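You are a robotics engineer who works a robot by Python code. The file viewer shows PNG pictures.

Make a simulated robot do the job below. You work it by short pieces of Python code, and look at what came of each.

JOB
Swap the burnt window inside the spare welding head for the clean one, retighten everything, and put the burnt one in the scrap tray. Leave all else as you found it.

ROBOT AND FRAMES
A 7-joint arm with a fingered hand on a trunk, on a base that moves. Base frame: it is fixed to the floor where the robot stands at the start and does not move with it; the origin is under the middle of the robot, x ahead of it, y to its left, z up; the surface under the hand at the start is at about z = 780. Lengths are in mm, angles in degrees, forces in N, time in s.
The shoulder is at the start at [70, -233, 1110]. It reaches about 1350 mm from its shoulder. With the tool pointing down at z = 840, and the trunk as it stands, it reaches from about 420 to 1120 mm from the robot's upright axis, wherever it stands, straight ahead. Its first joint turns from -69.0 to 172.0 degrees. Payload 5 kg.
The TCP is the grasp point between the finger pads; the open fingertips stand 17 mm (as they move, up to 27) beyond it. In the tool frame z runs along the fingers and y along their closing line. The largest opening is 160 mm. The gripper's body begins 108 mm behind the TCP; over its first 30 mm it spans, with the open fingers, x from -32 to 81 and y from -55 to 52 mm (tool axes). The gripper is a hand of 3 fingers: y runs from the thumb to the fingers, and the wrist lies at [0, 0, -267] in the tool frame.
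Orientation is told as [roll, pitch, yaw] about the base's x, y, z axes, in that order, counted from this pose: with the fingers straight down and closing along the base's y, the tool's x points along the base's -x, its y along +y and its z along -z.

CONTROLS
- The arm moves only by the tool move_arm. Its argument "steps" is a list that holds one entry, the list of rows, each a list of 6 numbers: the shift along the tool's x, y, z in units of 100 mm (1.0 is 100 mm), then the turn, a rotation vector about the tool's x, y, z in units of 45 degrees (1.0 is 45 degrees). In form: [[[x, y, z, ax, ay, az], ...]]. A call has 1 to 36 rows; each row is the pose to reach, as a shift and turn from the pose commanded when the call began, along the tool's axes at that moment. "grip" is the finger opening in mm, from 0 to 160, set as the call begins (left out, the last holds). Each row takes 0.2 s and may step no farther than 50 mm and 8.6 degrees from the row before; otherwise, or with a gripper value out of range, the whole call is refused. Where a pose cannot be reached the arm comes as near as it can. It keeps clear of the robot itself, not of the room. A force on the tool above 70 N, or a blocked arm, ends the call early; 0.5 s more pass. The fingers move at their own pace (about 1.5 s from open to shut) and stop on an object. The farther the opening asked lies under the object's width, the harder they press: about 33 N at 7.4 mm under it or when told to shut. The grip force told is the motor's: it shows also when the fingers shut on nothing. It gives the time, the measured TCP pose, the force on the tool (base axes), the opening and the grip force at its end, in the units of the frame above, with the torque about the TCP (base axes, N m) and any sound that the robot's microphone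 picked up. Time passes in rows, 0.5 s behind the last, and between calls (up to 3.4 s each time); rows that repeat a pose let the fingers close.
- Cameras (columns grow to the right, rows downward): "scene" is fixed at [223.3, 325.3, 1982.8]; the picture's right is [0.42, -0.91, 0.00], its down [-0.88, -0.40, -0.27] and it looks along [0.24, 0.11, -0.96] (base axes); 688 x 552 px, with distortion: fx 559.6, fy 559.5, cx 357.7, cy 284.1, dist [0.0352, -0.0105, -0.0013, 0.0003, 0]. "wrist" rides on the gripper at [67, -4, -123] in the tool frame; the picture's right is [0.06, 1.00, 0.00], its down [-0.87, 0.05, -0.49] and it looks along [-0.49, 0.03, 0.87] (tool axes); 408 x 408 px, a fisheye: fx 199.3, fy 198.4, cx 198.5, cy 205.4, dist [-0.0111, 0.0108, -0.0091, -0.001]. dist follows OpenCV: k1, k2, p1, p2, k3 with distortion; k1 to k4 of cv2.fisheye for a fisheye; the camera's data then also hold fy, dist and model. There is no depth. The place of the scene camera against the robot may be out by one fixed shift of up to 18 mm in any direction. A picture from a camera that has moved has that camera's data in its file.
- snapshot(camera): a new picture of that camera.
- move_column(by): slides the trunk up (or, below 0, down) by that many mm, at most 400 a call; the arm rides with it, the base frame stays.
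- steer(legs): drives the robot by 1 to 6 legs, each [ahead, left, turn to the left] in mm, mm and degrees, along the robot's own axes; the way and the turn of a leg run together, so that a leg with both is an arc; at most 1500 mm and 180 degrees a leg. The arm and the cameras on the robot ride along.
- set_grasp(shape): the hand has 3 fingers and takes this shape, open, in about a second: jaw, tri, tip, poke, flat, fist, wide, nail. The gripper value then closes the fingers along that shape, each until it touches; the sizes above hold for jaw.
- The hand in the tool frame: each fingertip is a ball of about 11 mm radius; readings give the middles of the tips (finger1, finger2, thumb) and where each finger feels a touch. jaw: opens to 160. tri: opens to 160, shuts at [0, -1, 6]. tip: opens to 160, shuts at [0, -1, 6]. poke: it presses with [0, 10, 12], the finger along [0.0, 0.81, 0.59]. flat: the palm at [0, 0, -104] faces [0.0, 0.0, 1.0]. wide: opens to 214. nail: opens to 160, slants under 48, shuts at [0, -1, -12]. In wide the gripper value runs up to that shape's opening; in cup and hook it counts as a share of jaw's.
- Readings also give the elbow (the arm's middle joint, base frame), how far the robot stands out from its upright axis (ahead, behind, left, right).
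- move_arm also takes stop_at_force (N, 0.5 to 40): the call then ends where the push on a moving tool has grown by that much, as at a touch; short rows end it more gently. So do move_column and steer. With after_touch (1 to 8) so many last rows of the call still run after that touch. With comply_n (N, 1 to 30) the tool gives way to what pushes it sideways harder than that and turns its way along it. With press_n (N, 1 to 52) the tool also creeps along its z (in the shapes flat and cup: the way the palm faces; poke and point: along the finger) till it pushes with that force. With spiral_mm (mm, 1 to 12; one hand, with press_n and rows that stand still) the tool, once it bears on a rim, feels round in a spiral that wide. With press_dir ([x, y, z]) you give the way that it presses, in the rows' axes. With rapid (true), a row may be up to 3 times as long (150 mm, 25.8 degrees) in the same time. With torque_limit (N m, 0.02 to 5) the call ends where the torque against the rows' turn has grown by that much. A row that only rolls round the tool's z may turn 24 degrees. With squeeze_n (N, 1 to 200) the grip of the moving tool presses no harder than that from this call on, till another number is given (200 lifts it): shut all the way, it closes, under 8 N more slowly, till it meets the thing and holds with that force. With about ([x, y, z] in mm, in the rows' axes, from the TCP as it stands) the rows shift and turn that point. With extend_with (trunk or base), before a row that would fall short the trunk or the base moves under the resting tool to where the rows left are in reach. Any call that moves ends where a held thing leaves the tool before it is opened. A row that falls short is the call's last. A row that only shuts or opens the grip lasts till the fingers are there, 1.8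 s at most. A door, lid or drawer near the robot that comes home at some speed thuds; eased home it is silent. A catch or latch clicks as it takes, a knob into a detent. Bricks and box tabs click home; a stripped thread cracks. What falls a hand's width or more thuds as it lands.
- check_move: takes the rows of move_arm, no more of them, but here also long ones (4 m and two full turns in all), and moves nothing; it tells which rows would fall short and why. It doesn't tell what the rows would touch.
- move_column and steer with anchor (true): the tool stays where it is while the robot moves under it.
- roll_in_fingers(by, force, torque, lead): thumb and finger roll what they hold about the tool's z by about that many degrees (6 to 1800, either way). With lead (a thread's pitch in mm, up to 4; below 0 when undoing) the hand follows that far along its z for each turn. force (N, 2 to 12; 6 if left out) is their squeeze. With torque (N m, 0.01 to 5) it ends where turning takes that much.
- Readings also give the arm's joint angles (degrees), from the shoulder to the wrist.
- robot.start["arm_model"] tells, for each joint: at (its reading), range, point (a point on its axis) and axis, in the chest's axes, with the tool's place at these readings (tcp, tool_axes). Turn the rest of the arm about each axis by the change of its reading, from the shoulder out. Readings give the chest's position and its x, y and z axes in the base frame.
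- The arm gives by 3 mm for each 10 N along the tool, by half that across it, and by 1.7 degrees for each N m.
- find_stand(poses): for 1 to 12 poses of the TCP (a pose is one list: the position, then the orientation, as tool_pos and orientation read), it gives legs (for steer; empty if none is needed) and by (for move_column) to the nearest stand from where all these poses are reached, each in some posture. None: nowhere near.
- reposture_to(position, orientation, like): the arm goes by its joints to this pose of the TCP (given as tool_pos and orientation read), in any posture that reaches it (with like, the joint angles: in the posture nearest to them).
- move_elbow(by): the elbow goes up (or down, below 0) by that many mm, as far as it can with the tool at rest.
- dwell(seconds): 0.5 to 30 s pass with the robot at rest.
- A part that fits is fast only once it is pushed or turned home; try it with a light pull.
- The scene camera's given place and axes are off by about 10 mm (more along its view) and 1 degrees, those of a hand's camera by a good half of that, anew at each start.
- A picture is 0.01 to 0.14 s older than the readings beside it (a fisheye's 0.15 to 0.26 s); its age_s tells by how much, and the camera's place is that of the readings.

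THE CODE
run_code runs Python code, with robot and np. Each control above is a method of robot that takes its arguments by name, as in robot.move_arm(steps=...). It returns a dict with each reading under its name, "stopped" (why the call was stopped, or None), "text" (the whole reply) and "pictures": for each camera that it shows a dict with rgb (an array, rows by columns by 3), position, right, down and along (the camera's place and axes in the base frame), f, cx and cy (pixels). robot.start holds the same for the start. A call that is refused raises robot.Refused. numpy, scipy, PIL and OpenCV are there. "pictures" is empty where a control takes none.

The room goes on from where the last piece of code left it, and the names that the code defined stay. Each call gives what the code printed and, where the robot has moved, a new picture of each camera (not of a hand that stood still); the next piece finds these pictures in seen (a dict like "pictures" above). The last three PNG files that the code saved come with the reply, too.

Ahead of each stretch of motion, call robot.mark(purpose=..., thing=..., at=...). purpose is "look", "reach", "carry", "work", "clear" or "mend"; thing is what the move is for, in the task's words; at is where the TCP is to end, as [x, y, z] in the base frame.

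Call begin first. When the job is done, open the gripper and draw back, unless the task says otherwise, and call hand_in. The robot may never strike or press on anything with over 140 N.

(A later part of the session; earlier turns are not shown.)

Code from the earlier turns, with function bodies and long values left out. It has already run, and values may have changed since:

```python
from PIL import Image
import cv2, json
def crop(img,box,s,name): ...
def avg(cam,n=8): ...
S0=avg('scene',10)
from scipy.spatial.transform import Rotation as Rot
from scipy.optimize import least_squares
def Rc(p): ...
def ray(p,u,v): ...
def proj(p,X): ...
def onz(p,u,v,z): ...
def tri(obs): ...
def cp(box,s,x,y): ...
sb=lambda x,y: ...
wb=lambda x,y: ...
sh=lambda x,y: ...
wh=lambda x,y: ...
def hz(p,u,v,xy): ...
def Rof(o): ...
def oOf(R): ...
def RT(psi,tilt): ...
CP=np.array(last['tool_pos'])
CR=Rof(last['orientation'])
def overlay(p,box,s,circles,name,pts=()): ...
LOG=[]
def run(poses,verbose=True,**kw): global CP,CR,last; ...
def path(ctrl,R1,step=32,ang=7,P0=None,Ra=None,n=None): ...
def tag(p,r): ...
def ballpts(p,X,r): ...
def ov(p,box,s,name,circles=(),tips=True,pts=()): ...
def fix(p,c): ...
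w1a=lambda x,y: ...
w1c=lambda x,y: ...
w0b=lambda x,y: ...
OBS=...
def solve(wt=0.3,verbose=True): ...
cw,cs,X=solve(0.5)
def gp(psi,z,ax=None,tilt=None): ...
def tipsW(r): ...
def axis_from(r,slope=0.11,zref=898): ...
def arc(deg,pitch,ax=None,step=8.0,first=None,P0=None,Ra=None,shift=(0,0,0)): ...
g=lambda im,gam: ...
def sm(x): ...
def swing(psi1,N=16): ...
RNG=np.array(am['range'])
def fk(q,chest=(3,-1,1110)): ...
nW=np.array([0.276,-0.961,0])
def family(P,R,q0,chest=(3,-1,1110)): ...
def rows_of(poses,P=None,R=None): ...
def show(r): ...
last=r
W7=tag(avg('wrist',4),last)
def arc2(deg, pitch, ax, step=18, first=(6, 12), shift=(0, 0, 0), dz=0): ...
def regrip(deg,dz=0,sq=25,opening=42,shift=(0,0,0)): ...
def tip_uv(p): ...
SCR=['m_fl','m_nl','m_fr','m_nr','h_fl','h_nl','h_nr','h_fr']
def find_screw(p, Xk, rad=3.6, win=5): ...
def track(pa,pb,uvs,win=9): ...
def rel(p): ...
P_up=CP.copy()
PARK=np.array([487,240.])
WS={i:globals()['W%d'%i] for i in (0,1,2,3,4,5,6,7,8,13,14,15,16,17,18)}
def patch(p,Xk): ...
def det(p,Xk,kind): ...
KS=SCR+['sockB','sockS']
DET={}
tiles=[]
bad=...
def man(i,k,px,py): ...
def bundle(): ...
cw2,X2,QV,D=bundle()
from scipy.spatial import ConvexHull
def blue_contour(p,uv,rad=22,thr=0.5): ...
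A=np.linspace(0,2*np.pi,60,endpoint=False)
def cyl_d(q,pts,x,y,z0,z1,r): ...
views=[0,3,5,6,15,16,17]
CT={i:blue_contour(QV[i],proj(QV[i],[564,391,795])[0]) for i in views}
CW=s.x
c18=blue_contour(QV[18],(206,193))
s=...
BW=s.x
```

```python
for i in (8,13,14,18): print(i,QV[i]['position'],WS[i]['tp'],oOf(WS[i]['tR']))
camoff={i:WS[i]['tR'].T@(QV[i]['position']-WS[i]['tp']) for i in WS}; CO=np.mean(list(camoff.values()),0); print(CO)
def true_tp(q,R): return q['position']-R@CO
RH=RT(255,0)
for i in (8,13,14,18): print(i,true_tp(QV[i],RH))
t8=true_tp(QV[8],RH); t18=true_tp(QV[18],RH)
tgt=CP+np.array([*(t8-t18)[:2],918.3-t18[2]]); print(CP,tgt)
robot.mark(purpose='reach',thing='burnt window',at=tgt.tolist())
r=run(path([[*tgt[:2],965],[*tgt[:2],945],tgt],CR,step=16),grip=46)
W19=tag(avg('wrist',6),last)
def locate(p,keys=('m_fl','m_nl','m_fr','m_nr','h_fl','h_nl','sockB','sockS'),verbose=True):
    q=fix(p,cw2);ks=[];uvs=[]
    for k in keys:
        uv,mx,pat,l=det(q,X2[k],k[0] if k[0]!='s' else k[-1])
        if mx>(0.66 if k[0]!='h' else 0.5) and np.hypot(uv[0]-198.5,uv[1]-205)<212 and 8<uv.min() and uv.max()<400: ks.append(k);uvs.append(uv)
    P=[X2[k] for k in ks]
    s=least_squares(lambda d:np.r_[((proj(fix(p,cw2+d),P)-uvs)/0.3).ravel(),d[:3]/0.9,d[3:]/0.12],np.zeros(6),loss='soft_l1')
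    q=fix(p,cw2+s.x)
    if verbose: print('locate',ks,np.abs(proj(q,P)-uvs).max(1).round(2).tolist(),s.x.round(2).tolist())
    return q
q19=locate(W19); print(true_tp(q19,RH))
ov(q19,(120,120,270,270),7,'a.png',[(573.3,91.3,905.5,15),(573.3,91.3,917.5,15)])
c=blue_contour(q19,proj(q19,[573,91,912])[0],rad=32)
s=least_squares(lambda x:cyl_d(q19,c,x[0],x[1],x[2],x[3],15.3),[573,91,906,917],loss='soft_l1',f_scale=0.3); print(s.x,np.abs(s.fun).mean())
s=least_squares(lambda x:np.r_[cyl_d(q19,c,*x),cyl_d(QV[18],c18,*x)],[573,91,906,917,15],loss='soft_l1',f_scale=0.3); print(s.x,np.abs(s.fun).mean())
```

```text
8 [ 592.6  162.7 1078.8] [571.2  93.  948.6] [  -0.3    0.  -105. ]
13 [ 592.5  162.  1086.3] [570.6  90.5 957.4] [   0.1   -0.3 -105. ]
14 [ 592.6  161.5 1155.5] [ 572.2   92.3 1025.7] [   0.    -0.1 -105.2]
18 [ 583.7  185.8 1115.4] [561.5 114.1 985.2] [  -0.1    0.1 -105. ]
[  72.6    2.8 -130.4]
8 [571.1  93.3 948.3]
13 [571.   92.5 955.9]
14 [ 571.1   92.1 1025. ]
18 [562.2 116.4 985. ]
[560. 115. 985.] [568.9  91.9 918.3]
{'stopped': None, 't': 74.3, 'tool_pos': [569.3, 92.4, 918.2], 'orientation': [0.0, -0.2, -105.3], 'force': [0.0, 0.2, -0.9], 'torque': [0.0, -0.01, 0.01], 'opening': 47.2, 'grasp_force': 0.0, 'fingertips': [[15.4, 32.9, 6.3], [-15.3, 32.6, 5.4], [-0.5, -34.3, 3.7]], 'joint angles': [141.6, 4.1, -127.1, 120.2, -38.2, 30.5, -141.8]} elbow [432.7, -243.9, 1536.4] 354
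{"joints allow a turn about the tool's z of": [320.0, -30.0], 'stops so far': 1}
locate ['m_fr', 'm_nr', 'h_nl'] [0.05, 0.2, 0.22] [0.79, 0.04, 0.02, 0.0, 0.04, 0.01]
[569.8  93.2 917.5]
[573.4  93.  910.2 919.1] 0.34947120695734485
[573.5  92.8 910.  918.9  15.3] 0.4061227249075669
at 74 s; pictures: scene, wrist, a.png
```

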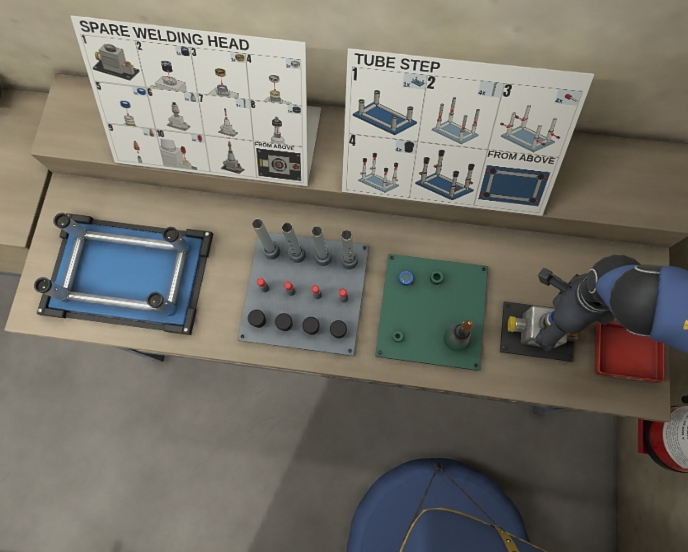

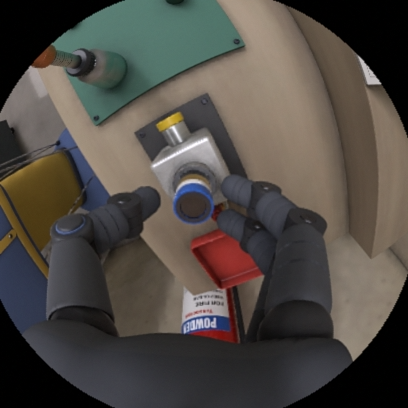

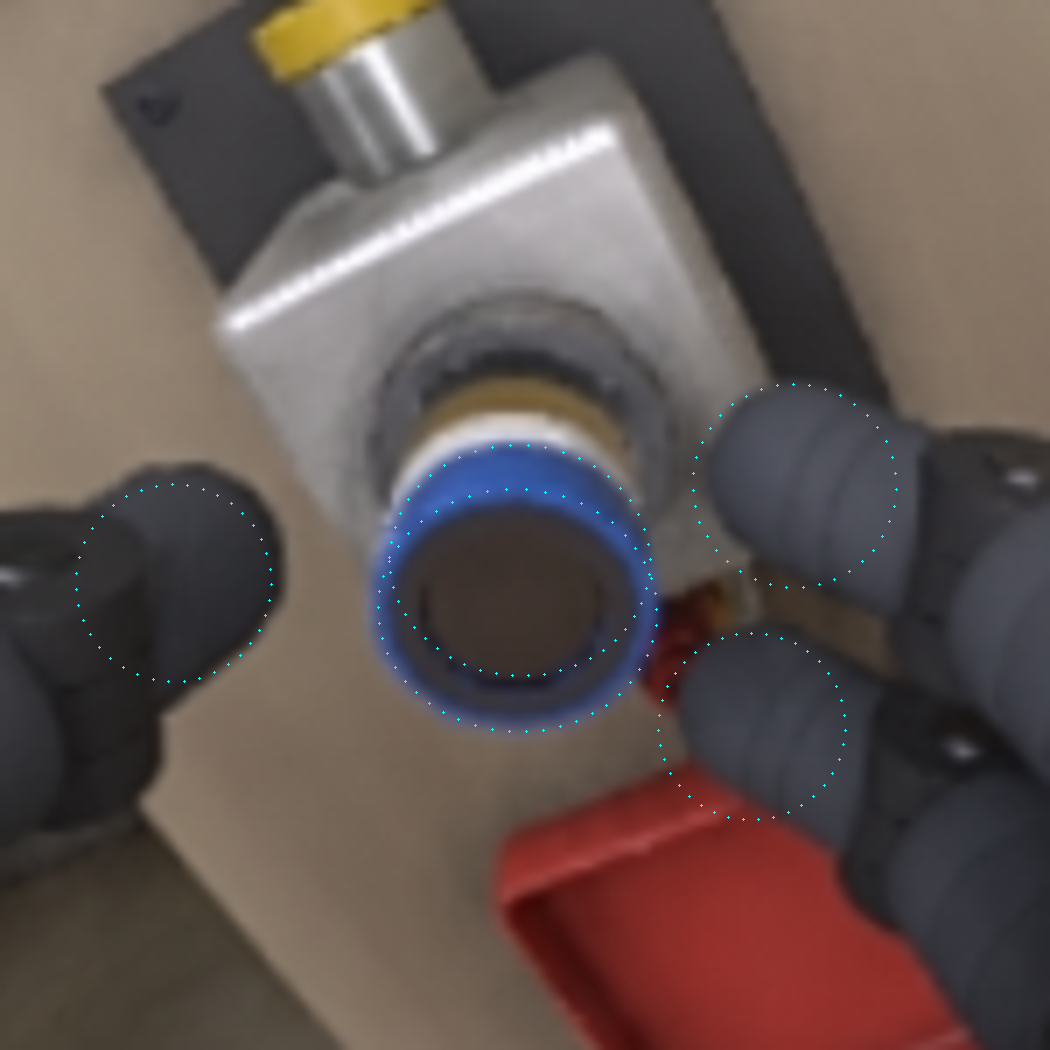

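```python
crop(W7['rgb'],(40,35,170,150),8,'a.png'); crop(S0['rgb'],(585,310,675,390),10,'b.png')
def fkb(q,b):
    p,R,el=fk(q,(3,-1,1110+b[3])); Z=Rot.from_euler('z',b[2],degrees=True).as_matrix(); t=np.array([b[0],b[1],0])
    return Z@p+t,Z@R,Z@el+t
def fam(P,R,b,j3s=(-130,-120,-110),q0=np.array([140,10,-125,120,-40,30,-140.])):
    for j3 in j3s:
        def f(x):
            q=np.r_[x[:2],j3,x[2:]];p,Rr,_=fkb(q,b);return np.r_[p-P,Rot.from_matrix(Rr.T@R).as_rotvec()*300]
        s=least_squares(f,np.delete(q0,2));q=np.r_[s.x[:2],j3,s.x[2:]];el=fkb(q,b)[2]
        print('  ',q,el,round(el@nW),round(s.cost,2),'ok' if ((q>RNG[:,0])&(q<RNG[:,1])).all() else '')
for b in [(0,0,0,0),(-69,240,0,0),(-110,385,0,0),(0,0,0,300),(-69,240,0,200)]:
    print(b); fam(np.array([600,-85,805]),RH,b); fam(np.array([572,91,950]),RH,b,(-125,)); fam(np.array([565,391,805]),RH,b,(-120,))
```

```text
(0, 0, 0, 0)
   [ 126.4   23.5 -130.   125.6  -52.4   14.3 -160. ] [ 506.2 -430.8 1404.2] 554 0.0 ok
   [ 119.1   28.  -120.   125.2  -63.    12.4 -161.6] [ 523.8 -467.9 1343.8] 594 0.0 ok
   [ 111.6   31.  -110.   124.7  -72.5   10.3 -162.9] [ 537.6 -492.  1282.9] 621 0.0 ok
   [ 142.     6.2 -125.   118.8  -41.4   33.4 -144.1] [ 430.9 -263.2 1540.3] 372 0.0 ok
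   [ 125.7  -23.  -120.    90.6  -44.    32.1 -136.9] [ 488.5   16.2 1390.1] 119 0.0 ok
(-69, 240, 0, 0)
   [ 123.5   48.6 -130.   117.2  -68.2   13.1 -191.6] [ 340.1 -395.4 1308.2] 474 0.0 
   [ 116.8   51.5 -120.   116.7  -75.2   10.9 -192.8] [ 342.2 -412.6 1263.8] 491 0.0 
   [ 109.8   53.5 -110.   116.2  -81.4    8.8 -193.7] [ 344.9 -423.4 1222.1] 502 0.0 
   [ 135.3   32.3 -125.   120.3  -64.2   28.2 -172.2] [ 360.3 -267.  1444.8] 356 0.0 
   [ 120.3    2.  -120.   107.3  -54.    21.  -151.1] [ 494.1   19.8 1378.8] 117 0.0 ok
(-110, 385, 0, 0)
   [ 122.6   57.4 -130.   105.4  -74.3   13.2 -211.3] [ 246.4 -306.  1266.7] 362 0.0 
   [ 116.    59.7 -120.   104.7  -79.8   10.6 -212.5] [ 246.1 -316.8 1230.9] 372 0.0 
   [ 109.1   61.3 -110.   104.1  -84.8    8.1 -213.4] [ 246.9 -323.6 1197.8] 379 0.0 
   [ 132.8   44.9 -125.   114.2  -75.7   25.3 -191.7] [ 280.8 -222.6 1380.4] 291 0.0 
   [ 117.6   17.2 -120.   111.4  -60.9   17.1 -163.4] [ 450.9   17.  1347.5] 108 0.0 ok
(0, 0, 0, 300)
   [  94.1   22.6 -130.   112.8  -52.6  -10.3 -169.7] [ 598.2 -422.8 1424.7] 571 0.0 ok
   [  87.4   26.9 -120.   112.1  -61.5  -13.4 -172.6] [ 582.5 -458.6 1369.1] 601 0.0 
   [  80.4   29.9 -110.   111.5  -69.6  -16.6 -174.9] [ 563.9 -482.2 1314.5] 619 0.0 
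   [ 108.2    4.7 -125.   115.3  -52.5    3.3 -149. ] [ 609.1 -248.5 1566.3] 407 0.0 ok
   [  87.1  -22.8 -120.    75.6  -61.3    4.3 -154.8] [ 571.8   14.4 1366.2] 144 0.0 ok
(-69, 240, 0, 200)
   [ 104.    47.4 -130.   111.6  -59.1   -1.5 -194.6] [ 394.8 -386.9 1384.8] 481 0.0 
   [  97.5   50.3 -120.   111.1  -65.6   -3.9 -196.4] [ 382.2 -404.7 1342.8] 494 0.0 
   [  90.7   52.3 -110.   110.5  -71.5   -6.3 -197.9] [ 370.9 -416.  1303. ] 502 0.0 
   [ 115.5   32.8 -125.   120.7  -61.9    8.3 -171.6] [ 449.7 -271.4 1502.2] 385 0.0 ok
   [  99.     1.7 -120.   100.9  -59.2    3.5 -157.3] [ 557.7   22.4 1380.2] 132 0.0 ok
at 74 s; pictures: a.png, b.png
```

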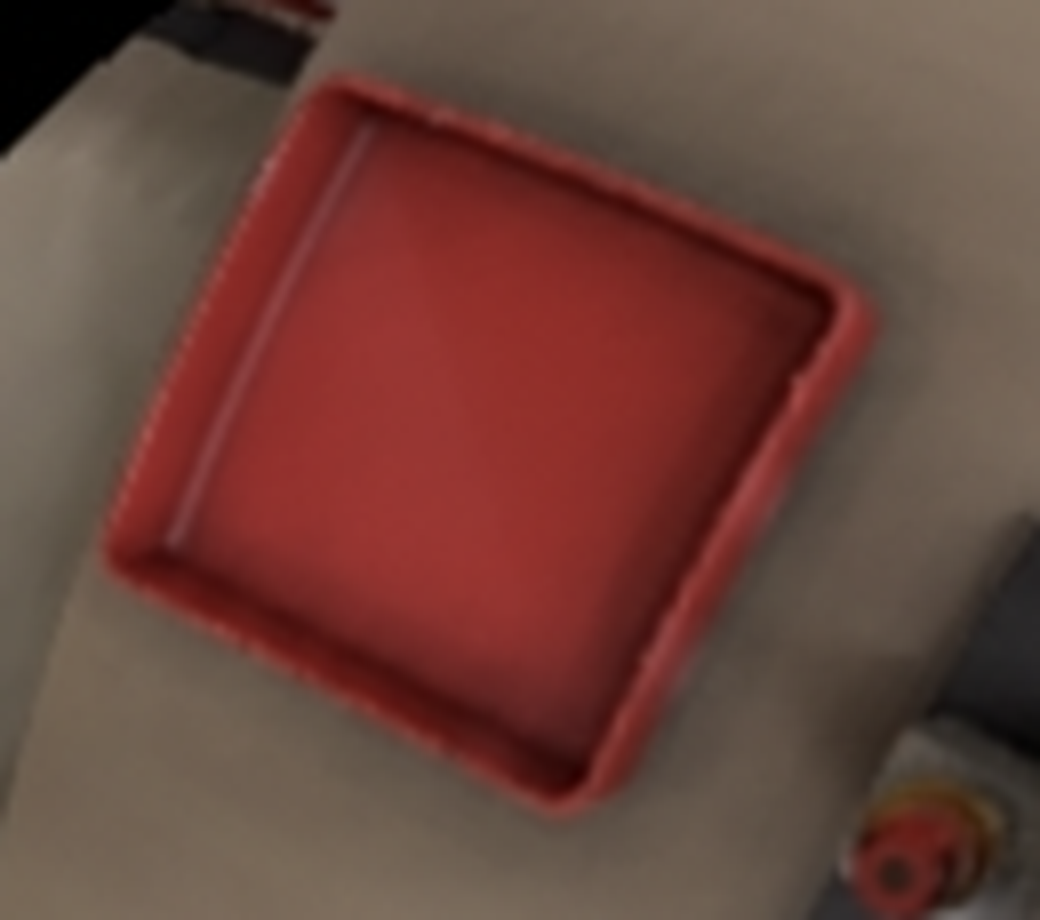

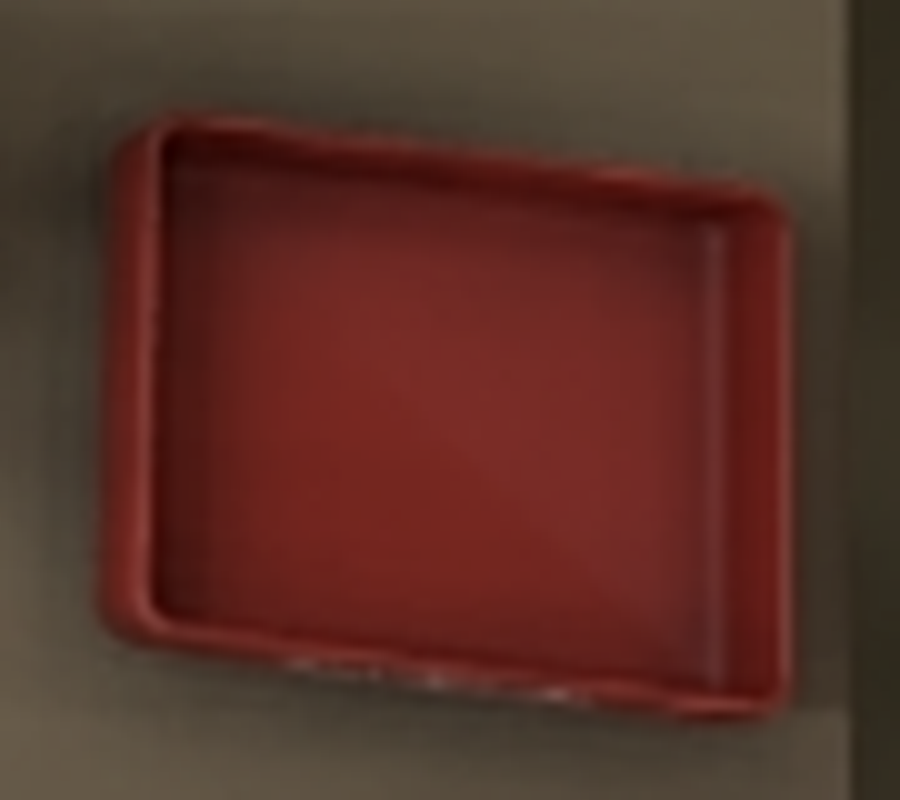

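```python
w7=lambda x,y:cp((40,35),8,x,y); st=lambda x,y:cp((585,310),10,x,y)
def fit_scene():
    ks=['m_fl','m_nl','m_fr','m_nr','h_fl','h_nl','h_nr','tip','sockS']
    uv=[[o for o in OBS[k] if o[0] is S0][0][1] for k in ks]
    s=least_squares(lambda c:np.r_[((proj(fix(S0,c),[X2[k] for k in ks])-uv)/0.3).ravel(),c[:3]/15,c[3:]],cs); return s.x
cs2=fit_scene(); Sf=fix(S0,cs2)
TR={}
for k,a,b in [('nr',w7(325,72),st(785,718)),('nl',w7(858,290),st(140,635)),('fl',w7(578,812),st(155,115)),('fr',w7(98,560),st(790,195))]:
    Xt,e=tri([(QV[7],*a),(Sf,*b)]); print(k,Xt,np.round(e,1),onz(QV[7],*a,806),onz(Sf,*b,806)); TR[k]=onz(QV[7],*a,806)
print('red cap',tri([(QV[7],*w7(895,875)),(QV[3],*cp((80,100),4,203,220)),(Sf,*sh(955,482))]))
def jac(q):
    p,R,_=fk(q);J=np.zeros((6,7))
    for i in range(7):
        d=q.copy();d[i]+=0.01;p2,R2,_=fk(d);J[:3,i]=(p2-p)/0.01;J[3:,i]=Rot.from_matrix(R2@R.T).as_rotvec(degrees=True)/0.01
    return J,p,R
def sim(q,poses,W=np.ones(7)):
    q=np.array(q,float);out=[]
    for P,R in poses:
        for it in range(3):
            J,p,Rr=jac(q);e=np.r_[P-p,Rot.from_matrix(R@Rr.T).as_rotvec(degrees=True)]
            q=q+W*(np.linalg.pinv(J*W)@e)
        out.append(q.copy())
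    return out
q=LOG[2]['joint angles']; o=sim(q,[gp(a,899,tilt=30) for a in range(-40,41,5)]); print(o[12],LOG[3]['joint angles'],o[-1],LOG[4]['joint angles'])
o=sim([145.0, 4.3, -127.8, 119.5, -36.4, 34.3, -142.1],[gp(a,944,tilt=0) for a in range(255,-46,-10)]); print(o[-1],[124.3, 13.7, -102.9, 117.9, -69.9, 27.2, 150.2])
o=sim([149.2, 6.9, -124.5, 116.9, -40.6, 41.9, -144.4],path([[530,165,1030],[*PARK,1020],[*PARK,950],[*PARK,886]],CR,P0=P_up)); print(o[-1],[139.5, -9.2, -117.2, 116.0, -37.3, 29.8, -127.5])
```

```text
nr [ 573.3 -174.8  794. ] [0.3 0.3] [ 570.8 -165.6  806. ] [ 570.  -169.7  806. ]
nl [536.6 -50.  794.8] [1. 1.] [536.  -45.4 806. ] [533.6 -47.3 806. ]
fl [636.2 -15.6 809.4] [1.2 1.2] [636.6 -15.5 806. ] [638.5 -17.4 806. ]
fr [ 681.4 -147.3  790. ] [0.5 0.5] [ 672.8 -136.6  806. ] [ 674.7 -141.   806. ]
red cap (array([587.9,  36.4, 854.7]), [0.3026294383361019, 0.9028026655266195, 0.6220723715782094])
[ 135.5    8.5 -117.9  136.8  -51.9  -11.   103.8] [135.9, 8.0, -117.2, 136.9, -52.4, -10.4, 104.6] [ 131.9   17.6 -118.6  137.2  -44.4  -11.5   75.8] [133.5, 16.3, -118.8, 137.4, -44.1, -11.0, 77.0]
[ 124.4   13.7 -104.1  117.4  -69.2   27.1  149.5] [124.3, 13.7, -102.9, 117.9, -69.9, 27.2, 150.2]
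[ 138.5   -9.1 -117.8  115.6  -37.4   29.3 -128.2] [139.5, -9.2, -117.2, 116.0, -37.3, 29.8, -127.5]
at 74 s; pictures: none, as the robot has not moved
```

```python
eD=np.array([0.961,0.276,0]); eN=nW
def hand_spheres(op=30):
    S=[];d=(op-30)/2
    for x,sg,y0 in((15,1,21),(-15,1,21),(0,-1,25)):
        pts=np.array([[x,sg*(y0+d),6],[x,sg*(y0+20+d),-14],[x,sg*(y0+30+d*0.6),-50],[x,sg*42,-104]])
        for a,b,rr in zip(pts[:-1],pts[1:],(11,13,14)):
            for t in np.linspace(0,1,4): S.append([*(a+(b-a)*t),rr])
    for x in(-15,15):
        for y in(-37,0,37):
            for z in(-124,-150): S.append([x,y,z,21])
    S+=[[72,3,-130,24],[45,0,-140,15],[0,0,-200,45],[0,0,-267,65]]
    return np.array(S,float)
def sd_box(P,c,hd,hn,z0,z1):
    q=np.stack([np.abs((P-c)@eD)-hd,np.abs((P-c)@eN)-hn,np.abs(P[:,2]-(z0+z1)/2)-(z1-z0)/2],1)
    return np.linalg.norm(np.maximum(q,0),axis=1)+np.minimum(q.max(1),0)
TC=np.array([605.5,-94,0]); HC=np.array([573,91,0.])
def clear(P,R,op=30,stack=906,cone=True):
    S=hand_spheres(op);C=P+S[:,:3]@R.T;r=S[:,3];o={}
    o['table']=(C[:,2]-784-r).min()
    o['traywall']=min((sd_box(C,TC+s*51*eD,2,64,780,802)-r).min() for s in(1,-1)); o['traywall']=min(o['traywall'],min((sd_box(C,TC+s*62*eN,53,2,780,802)-r).min() for s in(1,-1)))
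    o['head']=min((sd_box(C,HC,36,36,780,869)-r).min(),(sd_box(C,HC+55*eN,16,16,780,858)-r).min(),(sd_box(C,HC,16,16,780,stack)-r).min())
    if cone: o['cone']=(sd_box(C,np.array([488,240,0.]),20,20,780,956)-r).min()
    return o
def lean(psi,tilt,az):
    a=np.radians(az); axis=np.array([-np.sin(a),np.cos(a),0]); return Rot.from_rotvec(axis*tilt,degrees=True).as_matrix()@RT(psi,0)
qn=np.array(last['joint angles']); Pl=np.array([572,92,945.]); res=[]
for psi in (196,226,255,280):
  for az in (76,106,136):
    for tilt in (20,28,36):
      for dn in (-25,-5):
        R=lean(psi,tilt,az); P=TC+dn*eN; P[2]=806
        ps=path([[P[0],P[1],950],P],R,P0=Pl,Ra=RH,step=45,ang=10); o=sim(qn,ps)
        n=max(fk(q)[2]@nW for q in o); c=clear(P,R,44); ok=all(((q>RNG[:,0]+2)&(q<RNG[:,1]-2)).all() for q in o)
        if n<470 and ok: print(psi,az,tilt,dn,round(n),o[-1],{k:round(v) for k,v in c.items() if k!='cone'})
```

```text
196 76 20 -25 381 [ 131.7    1.9 -138.3  118.1  -52.3   28.7  -96.4] {'table': -4, 'traywall': -13, 'head': 5}
196 76 20 -5 391 [ 131.9    3.3 -139.6  118.5  -52.3   28.   -98. ] {'table': -4, 'traywall': -11, 'head': 25}
196 76 28 -25 363 [ 131.1   -4.3 -139.5  114.7  -56.2   33.8  -97.7] {'table': -7, 'traywall': -12, 'head': -1}
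196 76 28 -5 368 [ 131.2   -3.  -140.8  115.2  -56.2   32.9  -99. ] {'table': -7, 'traywall': -11, 'head': 19}
196 76 36 -25 357 [ 130.2  -10.6 -141.5  111.1  -60.2   38.9  -99.9] {'table': -10, 'traywall': -9, 'head': -8}
196 76 36 -5 359 [ 130.3   -9.2 -142.7  111.7  -60.2   37.8 -101.1] {'table': -10, 'traywall': -12, 'head': 10}
196 106 20 -25 387 [ 133.7    0.8 -137.4  123.9  -51.9   17.5  -89.7] {'table': -6, 'traywall': -13, 'head': 4}
196 106 20 -5 397 [ 133.8    2.4 -138.8  124.3  -51.9   16.6  -91.4] {'table': -6, 'traywall': -12, 'head': 23}
196 106 28 -25 369 [ 133.9   -5.8 -137.9  122.6  -55.7   19.1  -87.3] {'table': -9, 'traywall': -10, 'head': -5}
196 106 28 -5 374 [ 133.9   -4.3 -139.2  123.1  -55.6   17.9  -88.7] {'table': -9, 'traywall': -11, 'head': 15}
196 106 36 -25 360 [ 133.7  -12.5 -138.7  120.9  -59.3   21.1  -85.6] {'table': -13, 'traywall': -9, 'head': -10}
196 106 36 -5 363 [ 133.6  -10.9 -140.   121.6  -59.3   19.8  -86.6] {'table': -13, 'traywall': -13, 'head': 4}
196 136 20 -25 410 [ 134.9    3.  -137.1  130.   -50.     4.8  -84.8] {'table': -4, 'traywall': -13, 'head': 8}
196 136 20 -5 421 [ 135.     4.8 -138.5  130.4  -49.9    3.9  -86.7] {'table': -4, 'traywall': -11, 'head': 27}
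196 136 28 -25 391 [ 135.6   -3.8 -137.2  131.1  -53.5    1.9  -78.7] {'table': -7, 'traywall': -12, 'head': 7}
196 136 28 -5 400 [ 135.5   -2.  -138.6  131.6  -53.4    0.6  -80.4] {'table': -7, 'traywall': -11, 'head': 24}
196 136 36 -25 379 [ 135.9  -11.  -137.5  131.6  -57.2    0.   -72.3] {'table': -10, 'traywall': -9, 'head': 6}
196 136 36 -5 386 [ 135.6   -9.2 -138.9  132.3  -57.1   -1.6  -73.7] {'table': -10, 'traywall': -12, 'head': 22}
226 76 20 -25 377 [ 133.2    0.2 -140.4  118.3  -48.9   29.4 -125.6] {'table': 0, 'traywall': -9, 'head': 19}
226 76 20 -5 385 [ 133.4    1.5 -141.8  118.7  -49.    28.7 -127.2] {'table': 0, 'traywall': -2, 'head': 36}
226 76 28 -25 362 [ 132.7   -6.  -141.7  114.9  -52.6   34.7 -126.7] {'table': -2, 'traywall': -10, 'head': 9}
226 76 28 -5 366 [ 132.7   -4.7 -142.9  115.4  -52.7   33.8 -128.1] {'table': -2, 'traywall': -5, 'head': 26}
226 76 36 -25 356 [ 131.8  -12.4 -143.6  111.4  -56.3   40.  -128.8] {'table': -3, 'traywall': -11, 'head': -3}
226 76 36 -5 358 [ 131.8  -11.1 -144.8  112.   -56.4   38.8 -130. ] {'table': -3, 'traywall': -6, 'head': 12}
226 106 20 -25 378 [ 135.2   -0.8 -139.3  124.   -49.    18.  -119.2] {'table': -4, 'traywall': -11, 'head': 25}
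226 106 20 -5 387 [ 135.2    0.8 -140.7  124.4  -49.    17.1 -120.8] {'table': -4, 'traywall': -5, 'head': 39}
226 106 28 -25 362 [ 135.3   -7.4 -139.6  122.7  -52.7   19.6 -116.8] {'table': -7, 'traywall': -12, 'head': 17}
226 106 28 -5 368 [ 135.3   -5.9 -140.9  123.3  -52.7   18.5 -118.2] {'table': -7, 'traywall': -8, 'head': 23}
226 106 36 -25 357 [ 135.1  -14.  -140.3  121.   -56.4   21.8 -115. ] {'table': -10, 'traywall': -12, 'head': 4}
226 106 36 -5 359 [ 135.   -12.5 -141.6  121.8  -56.4   20.4 -116.1] {'table': -10, 'traywall': -11, 'head': 6}
226 136 20 -25 395 [ 136.2    1.5 -138.8  130.1  -47.4    5.1 -114.5] {'table': -6, 'traywall': -11, 'head': 35}
226 136 20 -5 406 [ 136.3    3.3 -140.2  130.5  -47.3    4.2 -116.4] {'table': -6, 'traywall': -4, 'head': 48}
226 136 28 -25 376 [ 136.8   -5.2 -138.6  131.1  -51.1    2.1 -108.4] {'table': -9, 'traywall': -12, 'head': 31}
226 136 28 -5 385 [ 136.7   -3.4 -140.1  131.7  -51.     0.9 -110.1] {'table': -9, 'traywall': -10, 'head': 38}
226 136 36 -25 365 [ 137.1  -12.3 -138.7  131.6  -54.9    0.3 -102.1] {'table': -13, 'traywall': -12, 'head': 19}
226 136 36 -5 371 [ 136.8  -10.6 -140.2  132.3  -54.9   -1.3 -103.4] {'table': -13, 'traywall': -12, 'head': 31}
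255 76 20 -25 373 [ 134.8   -1.6 -142.6  118.5  -45.4   30.1 -153.7] {'table': 0, 'traywall': -3, 'head': 23}
255 76 20 -5 381 [ 134.9   -0.3 -144.   118.8  -45.5   29.3 -155.3] {'table': 0, 'traywall': -3, 'head': 30}
255 76 28 -25 362 [ 134.2   -7.9 -143.9  115.2  -48.8   35.5 -154.6] {'table': -1, 'traywall': -5, 'head': 5}
255 106 20 -25 371 [ 136.6   -2.5 -141.3  124.1  -45.9   18.5 -147.6] {'table': 0, 'traywall': -4, 'head': 21}
255 106 20 -5 378 [ 136.6   -1.  -142.6  124.6  -46.    17.6 -149.2] {'table': 0, 'traywall': -4, 'head': 27}
255 106 28 -25 360 [ 136.8   -9.1 -141.4  122.8  -49.6   20.2 -145.1] {'table': -2, 'traywall': -7, 'head': 2}
255 106 28 -5 363 [ 136.7   -7.7 -142.8  123.4  -49.6   19.  -146.6] {'table': -2, 'traywall': -7, 'head': 11}
255 106 36 -25 354 [ 136.7  -15.8 -142.   121.2  -53.2   22.4 -143.3] {'table': -4, 'traywall': -9, 'head': -17}
255 106 36 -5 357 [ 136.4  -14.3 -143.3  121.9  -53.2   21.  -144.5] {'table': -4, 'traywall': -9, 'head': -6}
255 136 20 -25 382 [ 137.6   -0.1 -140.5  130.2  -44.7    5.4 -143.1] {'table': -4, 'traywall': -9, 'head': 26}
255 136 20 -5 391 [ 137.6    1.7 -142.   130.6  -44.7    4.5 -145. ] {'table': -4, 'traywall': -9, 'head': 37}
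255 136 28 -25 366 [ 138.2   -6.7 -140.2  131.2  -48.4    2.4 -137. ] {'table': -7, 'traywall': -9, 'head': 12}
255 136 28 -5 371 [ 138.    -4.9 -141.6  131.8  -48.4    1.2 -138.8] {'table': -7, 'traywall': -9, 'head': 24}
255 136 36 -25 359 [ 138.5  -13.8 -140.   131.7  -52.4    0.6 -130.7] {'table': -10, 'traywall': -14, 'head': 0}
255 136 36 -5 361 [ 138.1  -12.1 -141.5  132.4  -52.4   -1.  -132.1] {'table': -10, 'traywall': -14, 'head': 10}
280 106 28 -25 358 [ 138.2  -10.8 -143.1  123.   -46.6   20.7 -169.5] {'table': 0, 'traywall': -3, 'head': -6}
280 106 36 -25 353 [ 138.1  -17.5 -143.6  121.4  -50.    23.  -167.7] {'table': -1, 'traywall': -4, 'head': -24}
280 106 36 -5 355 [ 137.8  -16.1 -144.9  122.1  -50.2   21.6 -168.8] {'table': -1, 'traywall': -4, 'head': -13}
280 136 20 -25 371 [ 138.8   -1.6 -142.1  130.3  -42.2    5.7 -167.7] {'table': -1, 'traywall': -7, 'head': 17}
280 136 20 -5 379 [ 138.8    0.2 -143.6  130.7  -42.2    4.8 -169.6] {'table': -1, 'traywall': -7, 'head': 29}
280 136 28 -25 360 [ 139.4   -8.2 -141.6  131.3  -46.     2.7 -161.7] {'table': -3, 'traywall': -11, 'head': 2}
280 136 28 -5 363 [ 139.2   -6.5 -143.1  131.8  -45.9    1.4 -163.4] {'table': -3, 'traywall': -11, 'head': 13}
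280 136 36 -25 355 [ 139.7  -15.3 -141.2  131.8  -49.9    0.8 -155.5] {'table': -5, 'traywall': -13, 'head': -13}
280 136 36 -5 357 [ 139.3  -13.6 -142.8  132.5  -49.9   -0.8 -156.9] {'table': -5, 'traywall': -13, 'head': -3}
at 74 s; pictures: none, as the robot has not moved
```

```python
P_w=CP+[1.2,0,0.3]
robot.mark(purpose='reach',thing='burnt window',at=P_w.tolist())
r=run([(P_w,CR)]*2,grip=0,squeeze_n=8)
W20=tag(avg('wrist',6),last); q20=locate(W20); print(true_tp(q20,RH),axis_from(r,0))
ov(q20,(120,120,270,270),7,'a.png',[(573.3,91.3,905.5,15),(573.3,91.3,917.5,15)],tips=False)
best=[]
for psi in range(215,276,10):
  for az in (66,86,106):
    for tilt in (20,):
      for dn in (-15,-5,5):
       for dd in (-6,0,6):
        R=lean(psi,tilt,az)
        for z in np.arange(802,830,1.):
            P=TC+dn*eN+dd*eD;P[2]=z
            if min(clear(P,R,40).values())>3: break
        best.append((z,psi,az,tilt,dn,dd))
best.sort(); print(best[:25])
```

```text
{'stopped': None, 't': 75.2, 'tool_pos': [571.5, 91.0, 918.0], 'orientation': [0.0, -0.1, -105.3], 'force': [-0.4, -0.4, 0.3], 'torque': [-0.01, -0.01, 0.01], 'opening': 32.1, 'grasp_force': 0.0, 'fingertips': [[15.3, 25.3, 6.5], [-15.0, 25.9, 5.4], [0.4, -27.3, 3.8]], 'joint angles': [141.6, 4.2, -127.2, 120.1, -38.2, 30.6, -142.0]} elbow [437.8, -244.6, 1535.6] 356
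{"joints allow a turn about the tool's z of": [320.0, -30.0], 'stops so far': 1}
locate ['m_fr', 'm_nr', 'h_fl', 'h_nl'] [0.07, 0.18, 0.25, 0.09] [0.28, -0.52, -0.65, 0.05, 0.01, -0.02]
[570.6  92.6 917.9] [572.7  90.3  28.6]
[(np.float64(807.0), 235, 66, 20, -5, -6), (np.float64(807.0), 235, 66, 20, -5, 0), (np.float64(807.0), 235, 66, 20, 5, -6), (np.float64(807.0), 235, 66, 20, 5, 0), (np.float64(808.0), 225, 66, 20, 5, -6), (np.float64(808.0), 225, 66, 20, 5, 0), (np.float64(808.0), 225, 66, 20, 5, 6), (np.float64(808.0), 235, 66, 20, -15, -6), (np.float64(808.0), 235, 66, 20, -15, 0), (np.float64(808.0), 245, 86, 20, -5, 0), (np.float64(808.0), 245, 86, 20, 5, 0), (np.float64(809.0), 215, 66, 20, 5, -6), (np.float64(809.0), 215, 66, 20, 5, 0), (np.float64(809.0), 215, 66, 20, 5, 6), (np.float64(809.0), 225, 66, 20, -5, -6), (np.float64(809.0), 225, 66, 20, -5, 0), (np.float64(809.0), 225, 66, 20, -5, 6), (np.float64(809.0), 235, 86, 20, -5, -6), (np.float64(809.0), 235, 86, 20, -5, 0), (np.float64(809.0), 235, 86, 20, 5, -6), (np.float64(809.0), 235, 86, 20, 5, 0), (np.float64(809.0), 245, 66, 20, -15, -6), (np.float64(809.0), 245, 66, 20, -5, -6), (np.float64(809.0), 245, 66, 20, 5, -6), (np.float64(809.0), 245, 86, 20, -15, 0)]
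at 75 s; pictures: scene, wrist, a.png
```

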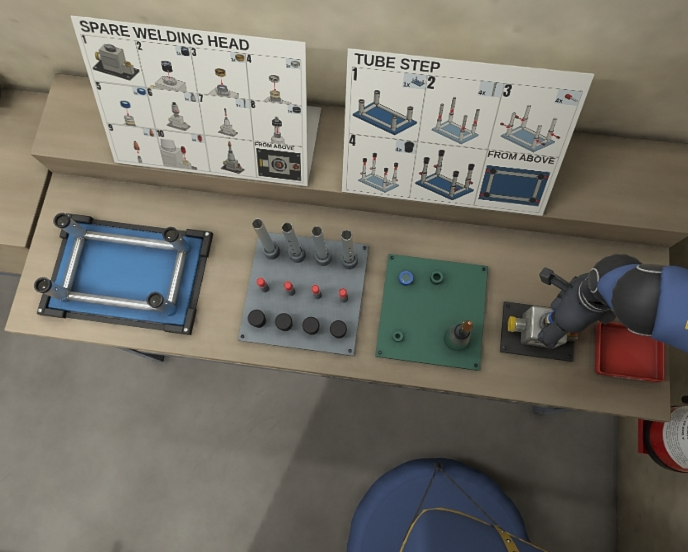

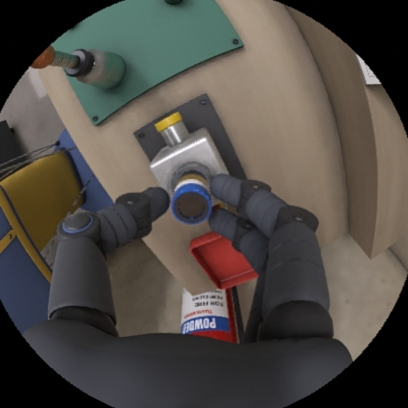

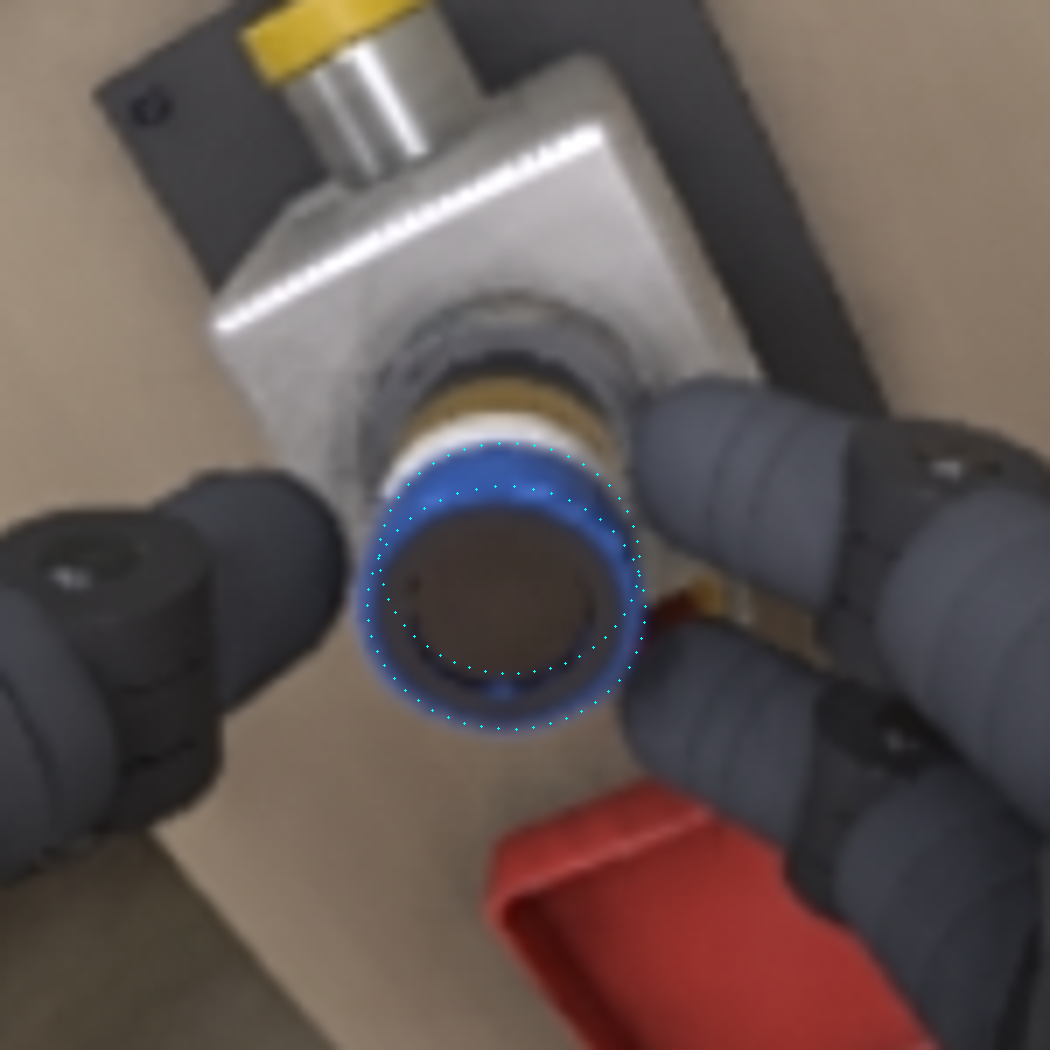

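```python
r=run([(CP,CR)]*2,grip=0,squeeze_n=8)
W21=tag(avg('wrist',6),last); q21=locate(W21); print(true_tp(q21,RH),axis_from(r,0))
crop(W21['rgb'],(120,120,270,270),7,'a.png')
if r['grasp_force']>4 and r['opening']>15:
    robot.mark(purpose='carry',thing='burnt window',at=[602,-92,810])
    r=run([(P_w+[0,0,z],CR) for z in (2,5,9,14,20,26)],stop_at_force=5)
    W22=tag(avg('wrist',6),last); crop(W22['rgb'],(120,120,270,270),7,'b.png')
```

```text
{'stopped': None, 't': 76.3, 'tool_pos': [571.5, 91.0, 918.0], 'orientation': [0.0, -0.1, -105.3], 'force': [-0.1, 0.0, -0.2], 'torque': [-0.01, 0.01, -0.01], 'opening': 23.3, 'grasp_force': 3.7, 'fingertips': [[15.1, 20.5, 5.4], [-15.2, 18.6, 6.3], [0.1, -23.6, 4.6]], 'joint angles': [141.6, 4.2, -127.2, 120.1, -38.2, 30.6, -142.0]} elbow [437.8, -244.6, 1535.6] 356
{'mean force': [0.09, -0.1, 0.21], 'touch': [[8.4, 12.9, 6.1], [-8.7, 11.4, 5.7], [-0.8, -13.7, 4.8]], "joints allow a turn about the tool's z of": [320.0, -30.0], 'stops so far': 1}
locate ['m_fr', 'm_nr', 'h_fl', 'h_nl'] [0.04, 0.16, 0.19, 0.13] [0.28, -0.47, -0.64, 0.05, 0.01, -0.02]
[570.5  92.6 917.9] [572.4  91.9  24.3]
at 76 s; pictures: scene, wrist, a.png
```

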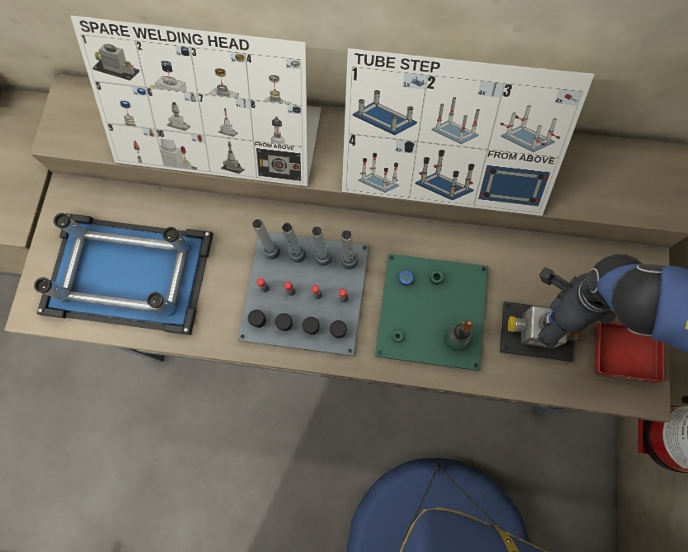

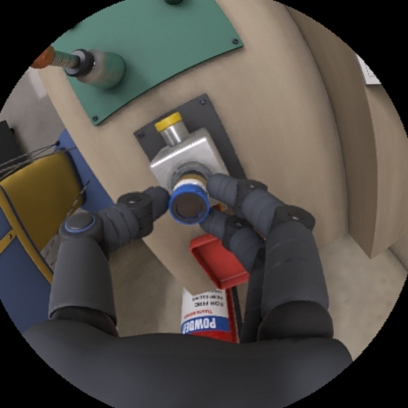

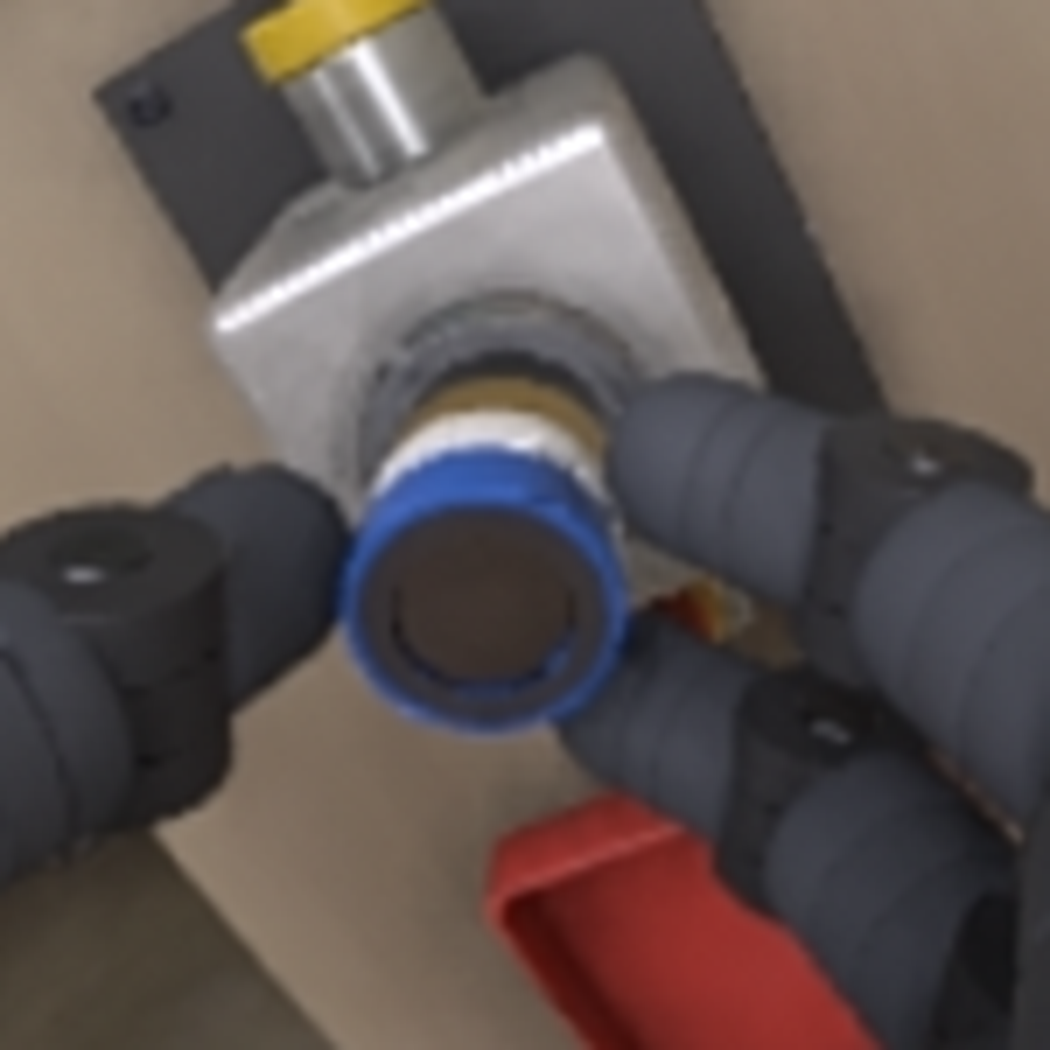

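```python
robot.mark(purpose='carry',thing='burnt window',at=[602,-92,810])
r=run([(P_w+[0,0,z],CR) for z in (1,3,6,10,15,20,26,32)],stop_at_force=5)
W22=tag(avg('wrist',6),last); crop(W22['rgb'],(120,120,270,270),7,'b.png')
```

```text
{'stopped': None, 't': 78.3, 'tool_pos': [571.6, 90.8, 950.7], 'orientation': [0.0, -0.1, -105.3], 'force': [0.0, 0.0, -0.1], 'torque': [-0.01, -0.03, 0.01], 'opening': 21.0, 'grasp_force': 5.7, 'fingertips': [[15.6, 20.8, 6.0], [-14.3, 18.6, 5.7], [-0.1, -22.7, 4.5]], 'joint angles': [143.8, 5.4, -126.1, 119.4, -39.2, 33.9, -142.7]} elbow [418.9, -256.4, 1548.6] 362
{'touch': [[9.3, 12.9, 5.3], [-10.7, 11.5, 5.6], [-0.4, -14.2, 4.3]], "joints allow a turn about the tool's z of": [320.0, -30.0], 'stops so far': 1}
at 78 s; pictures: scene, wrist, b.png
```

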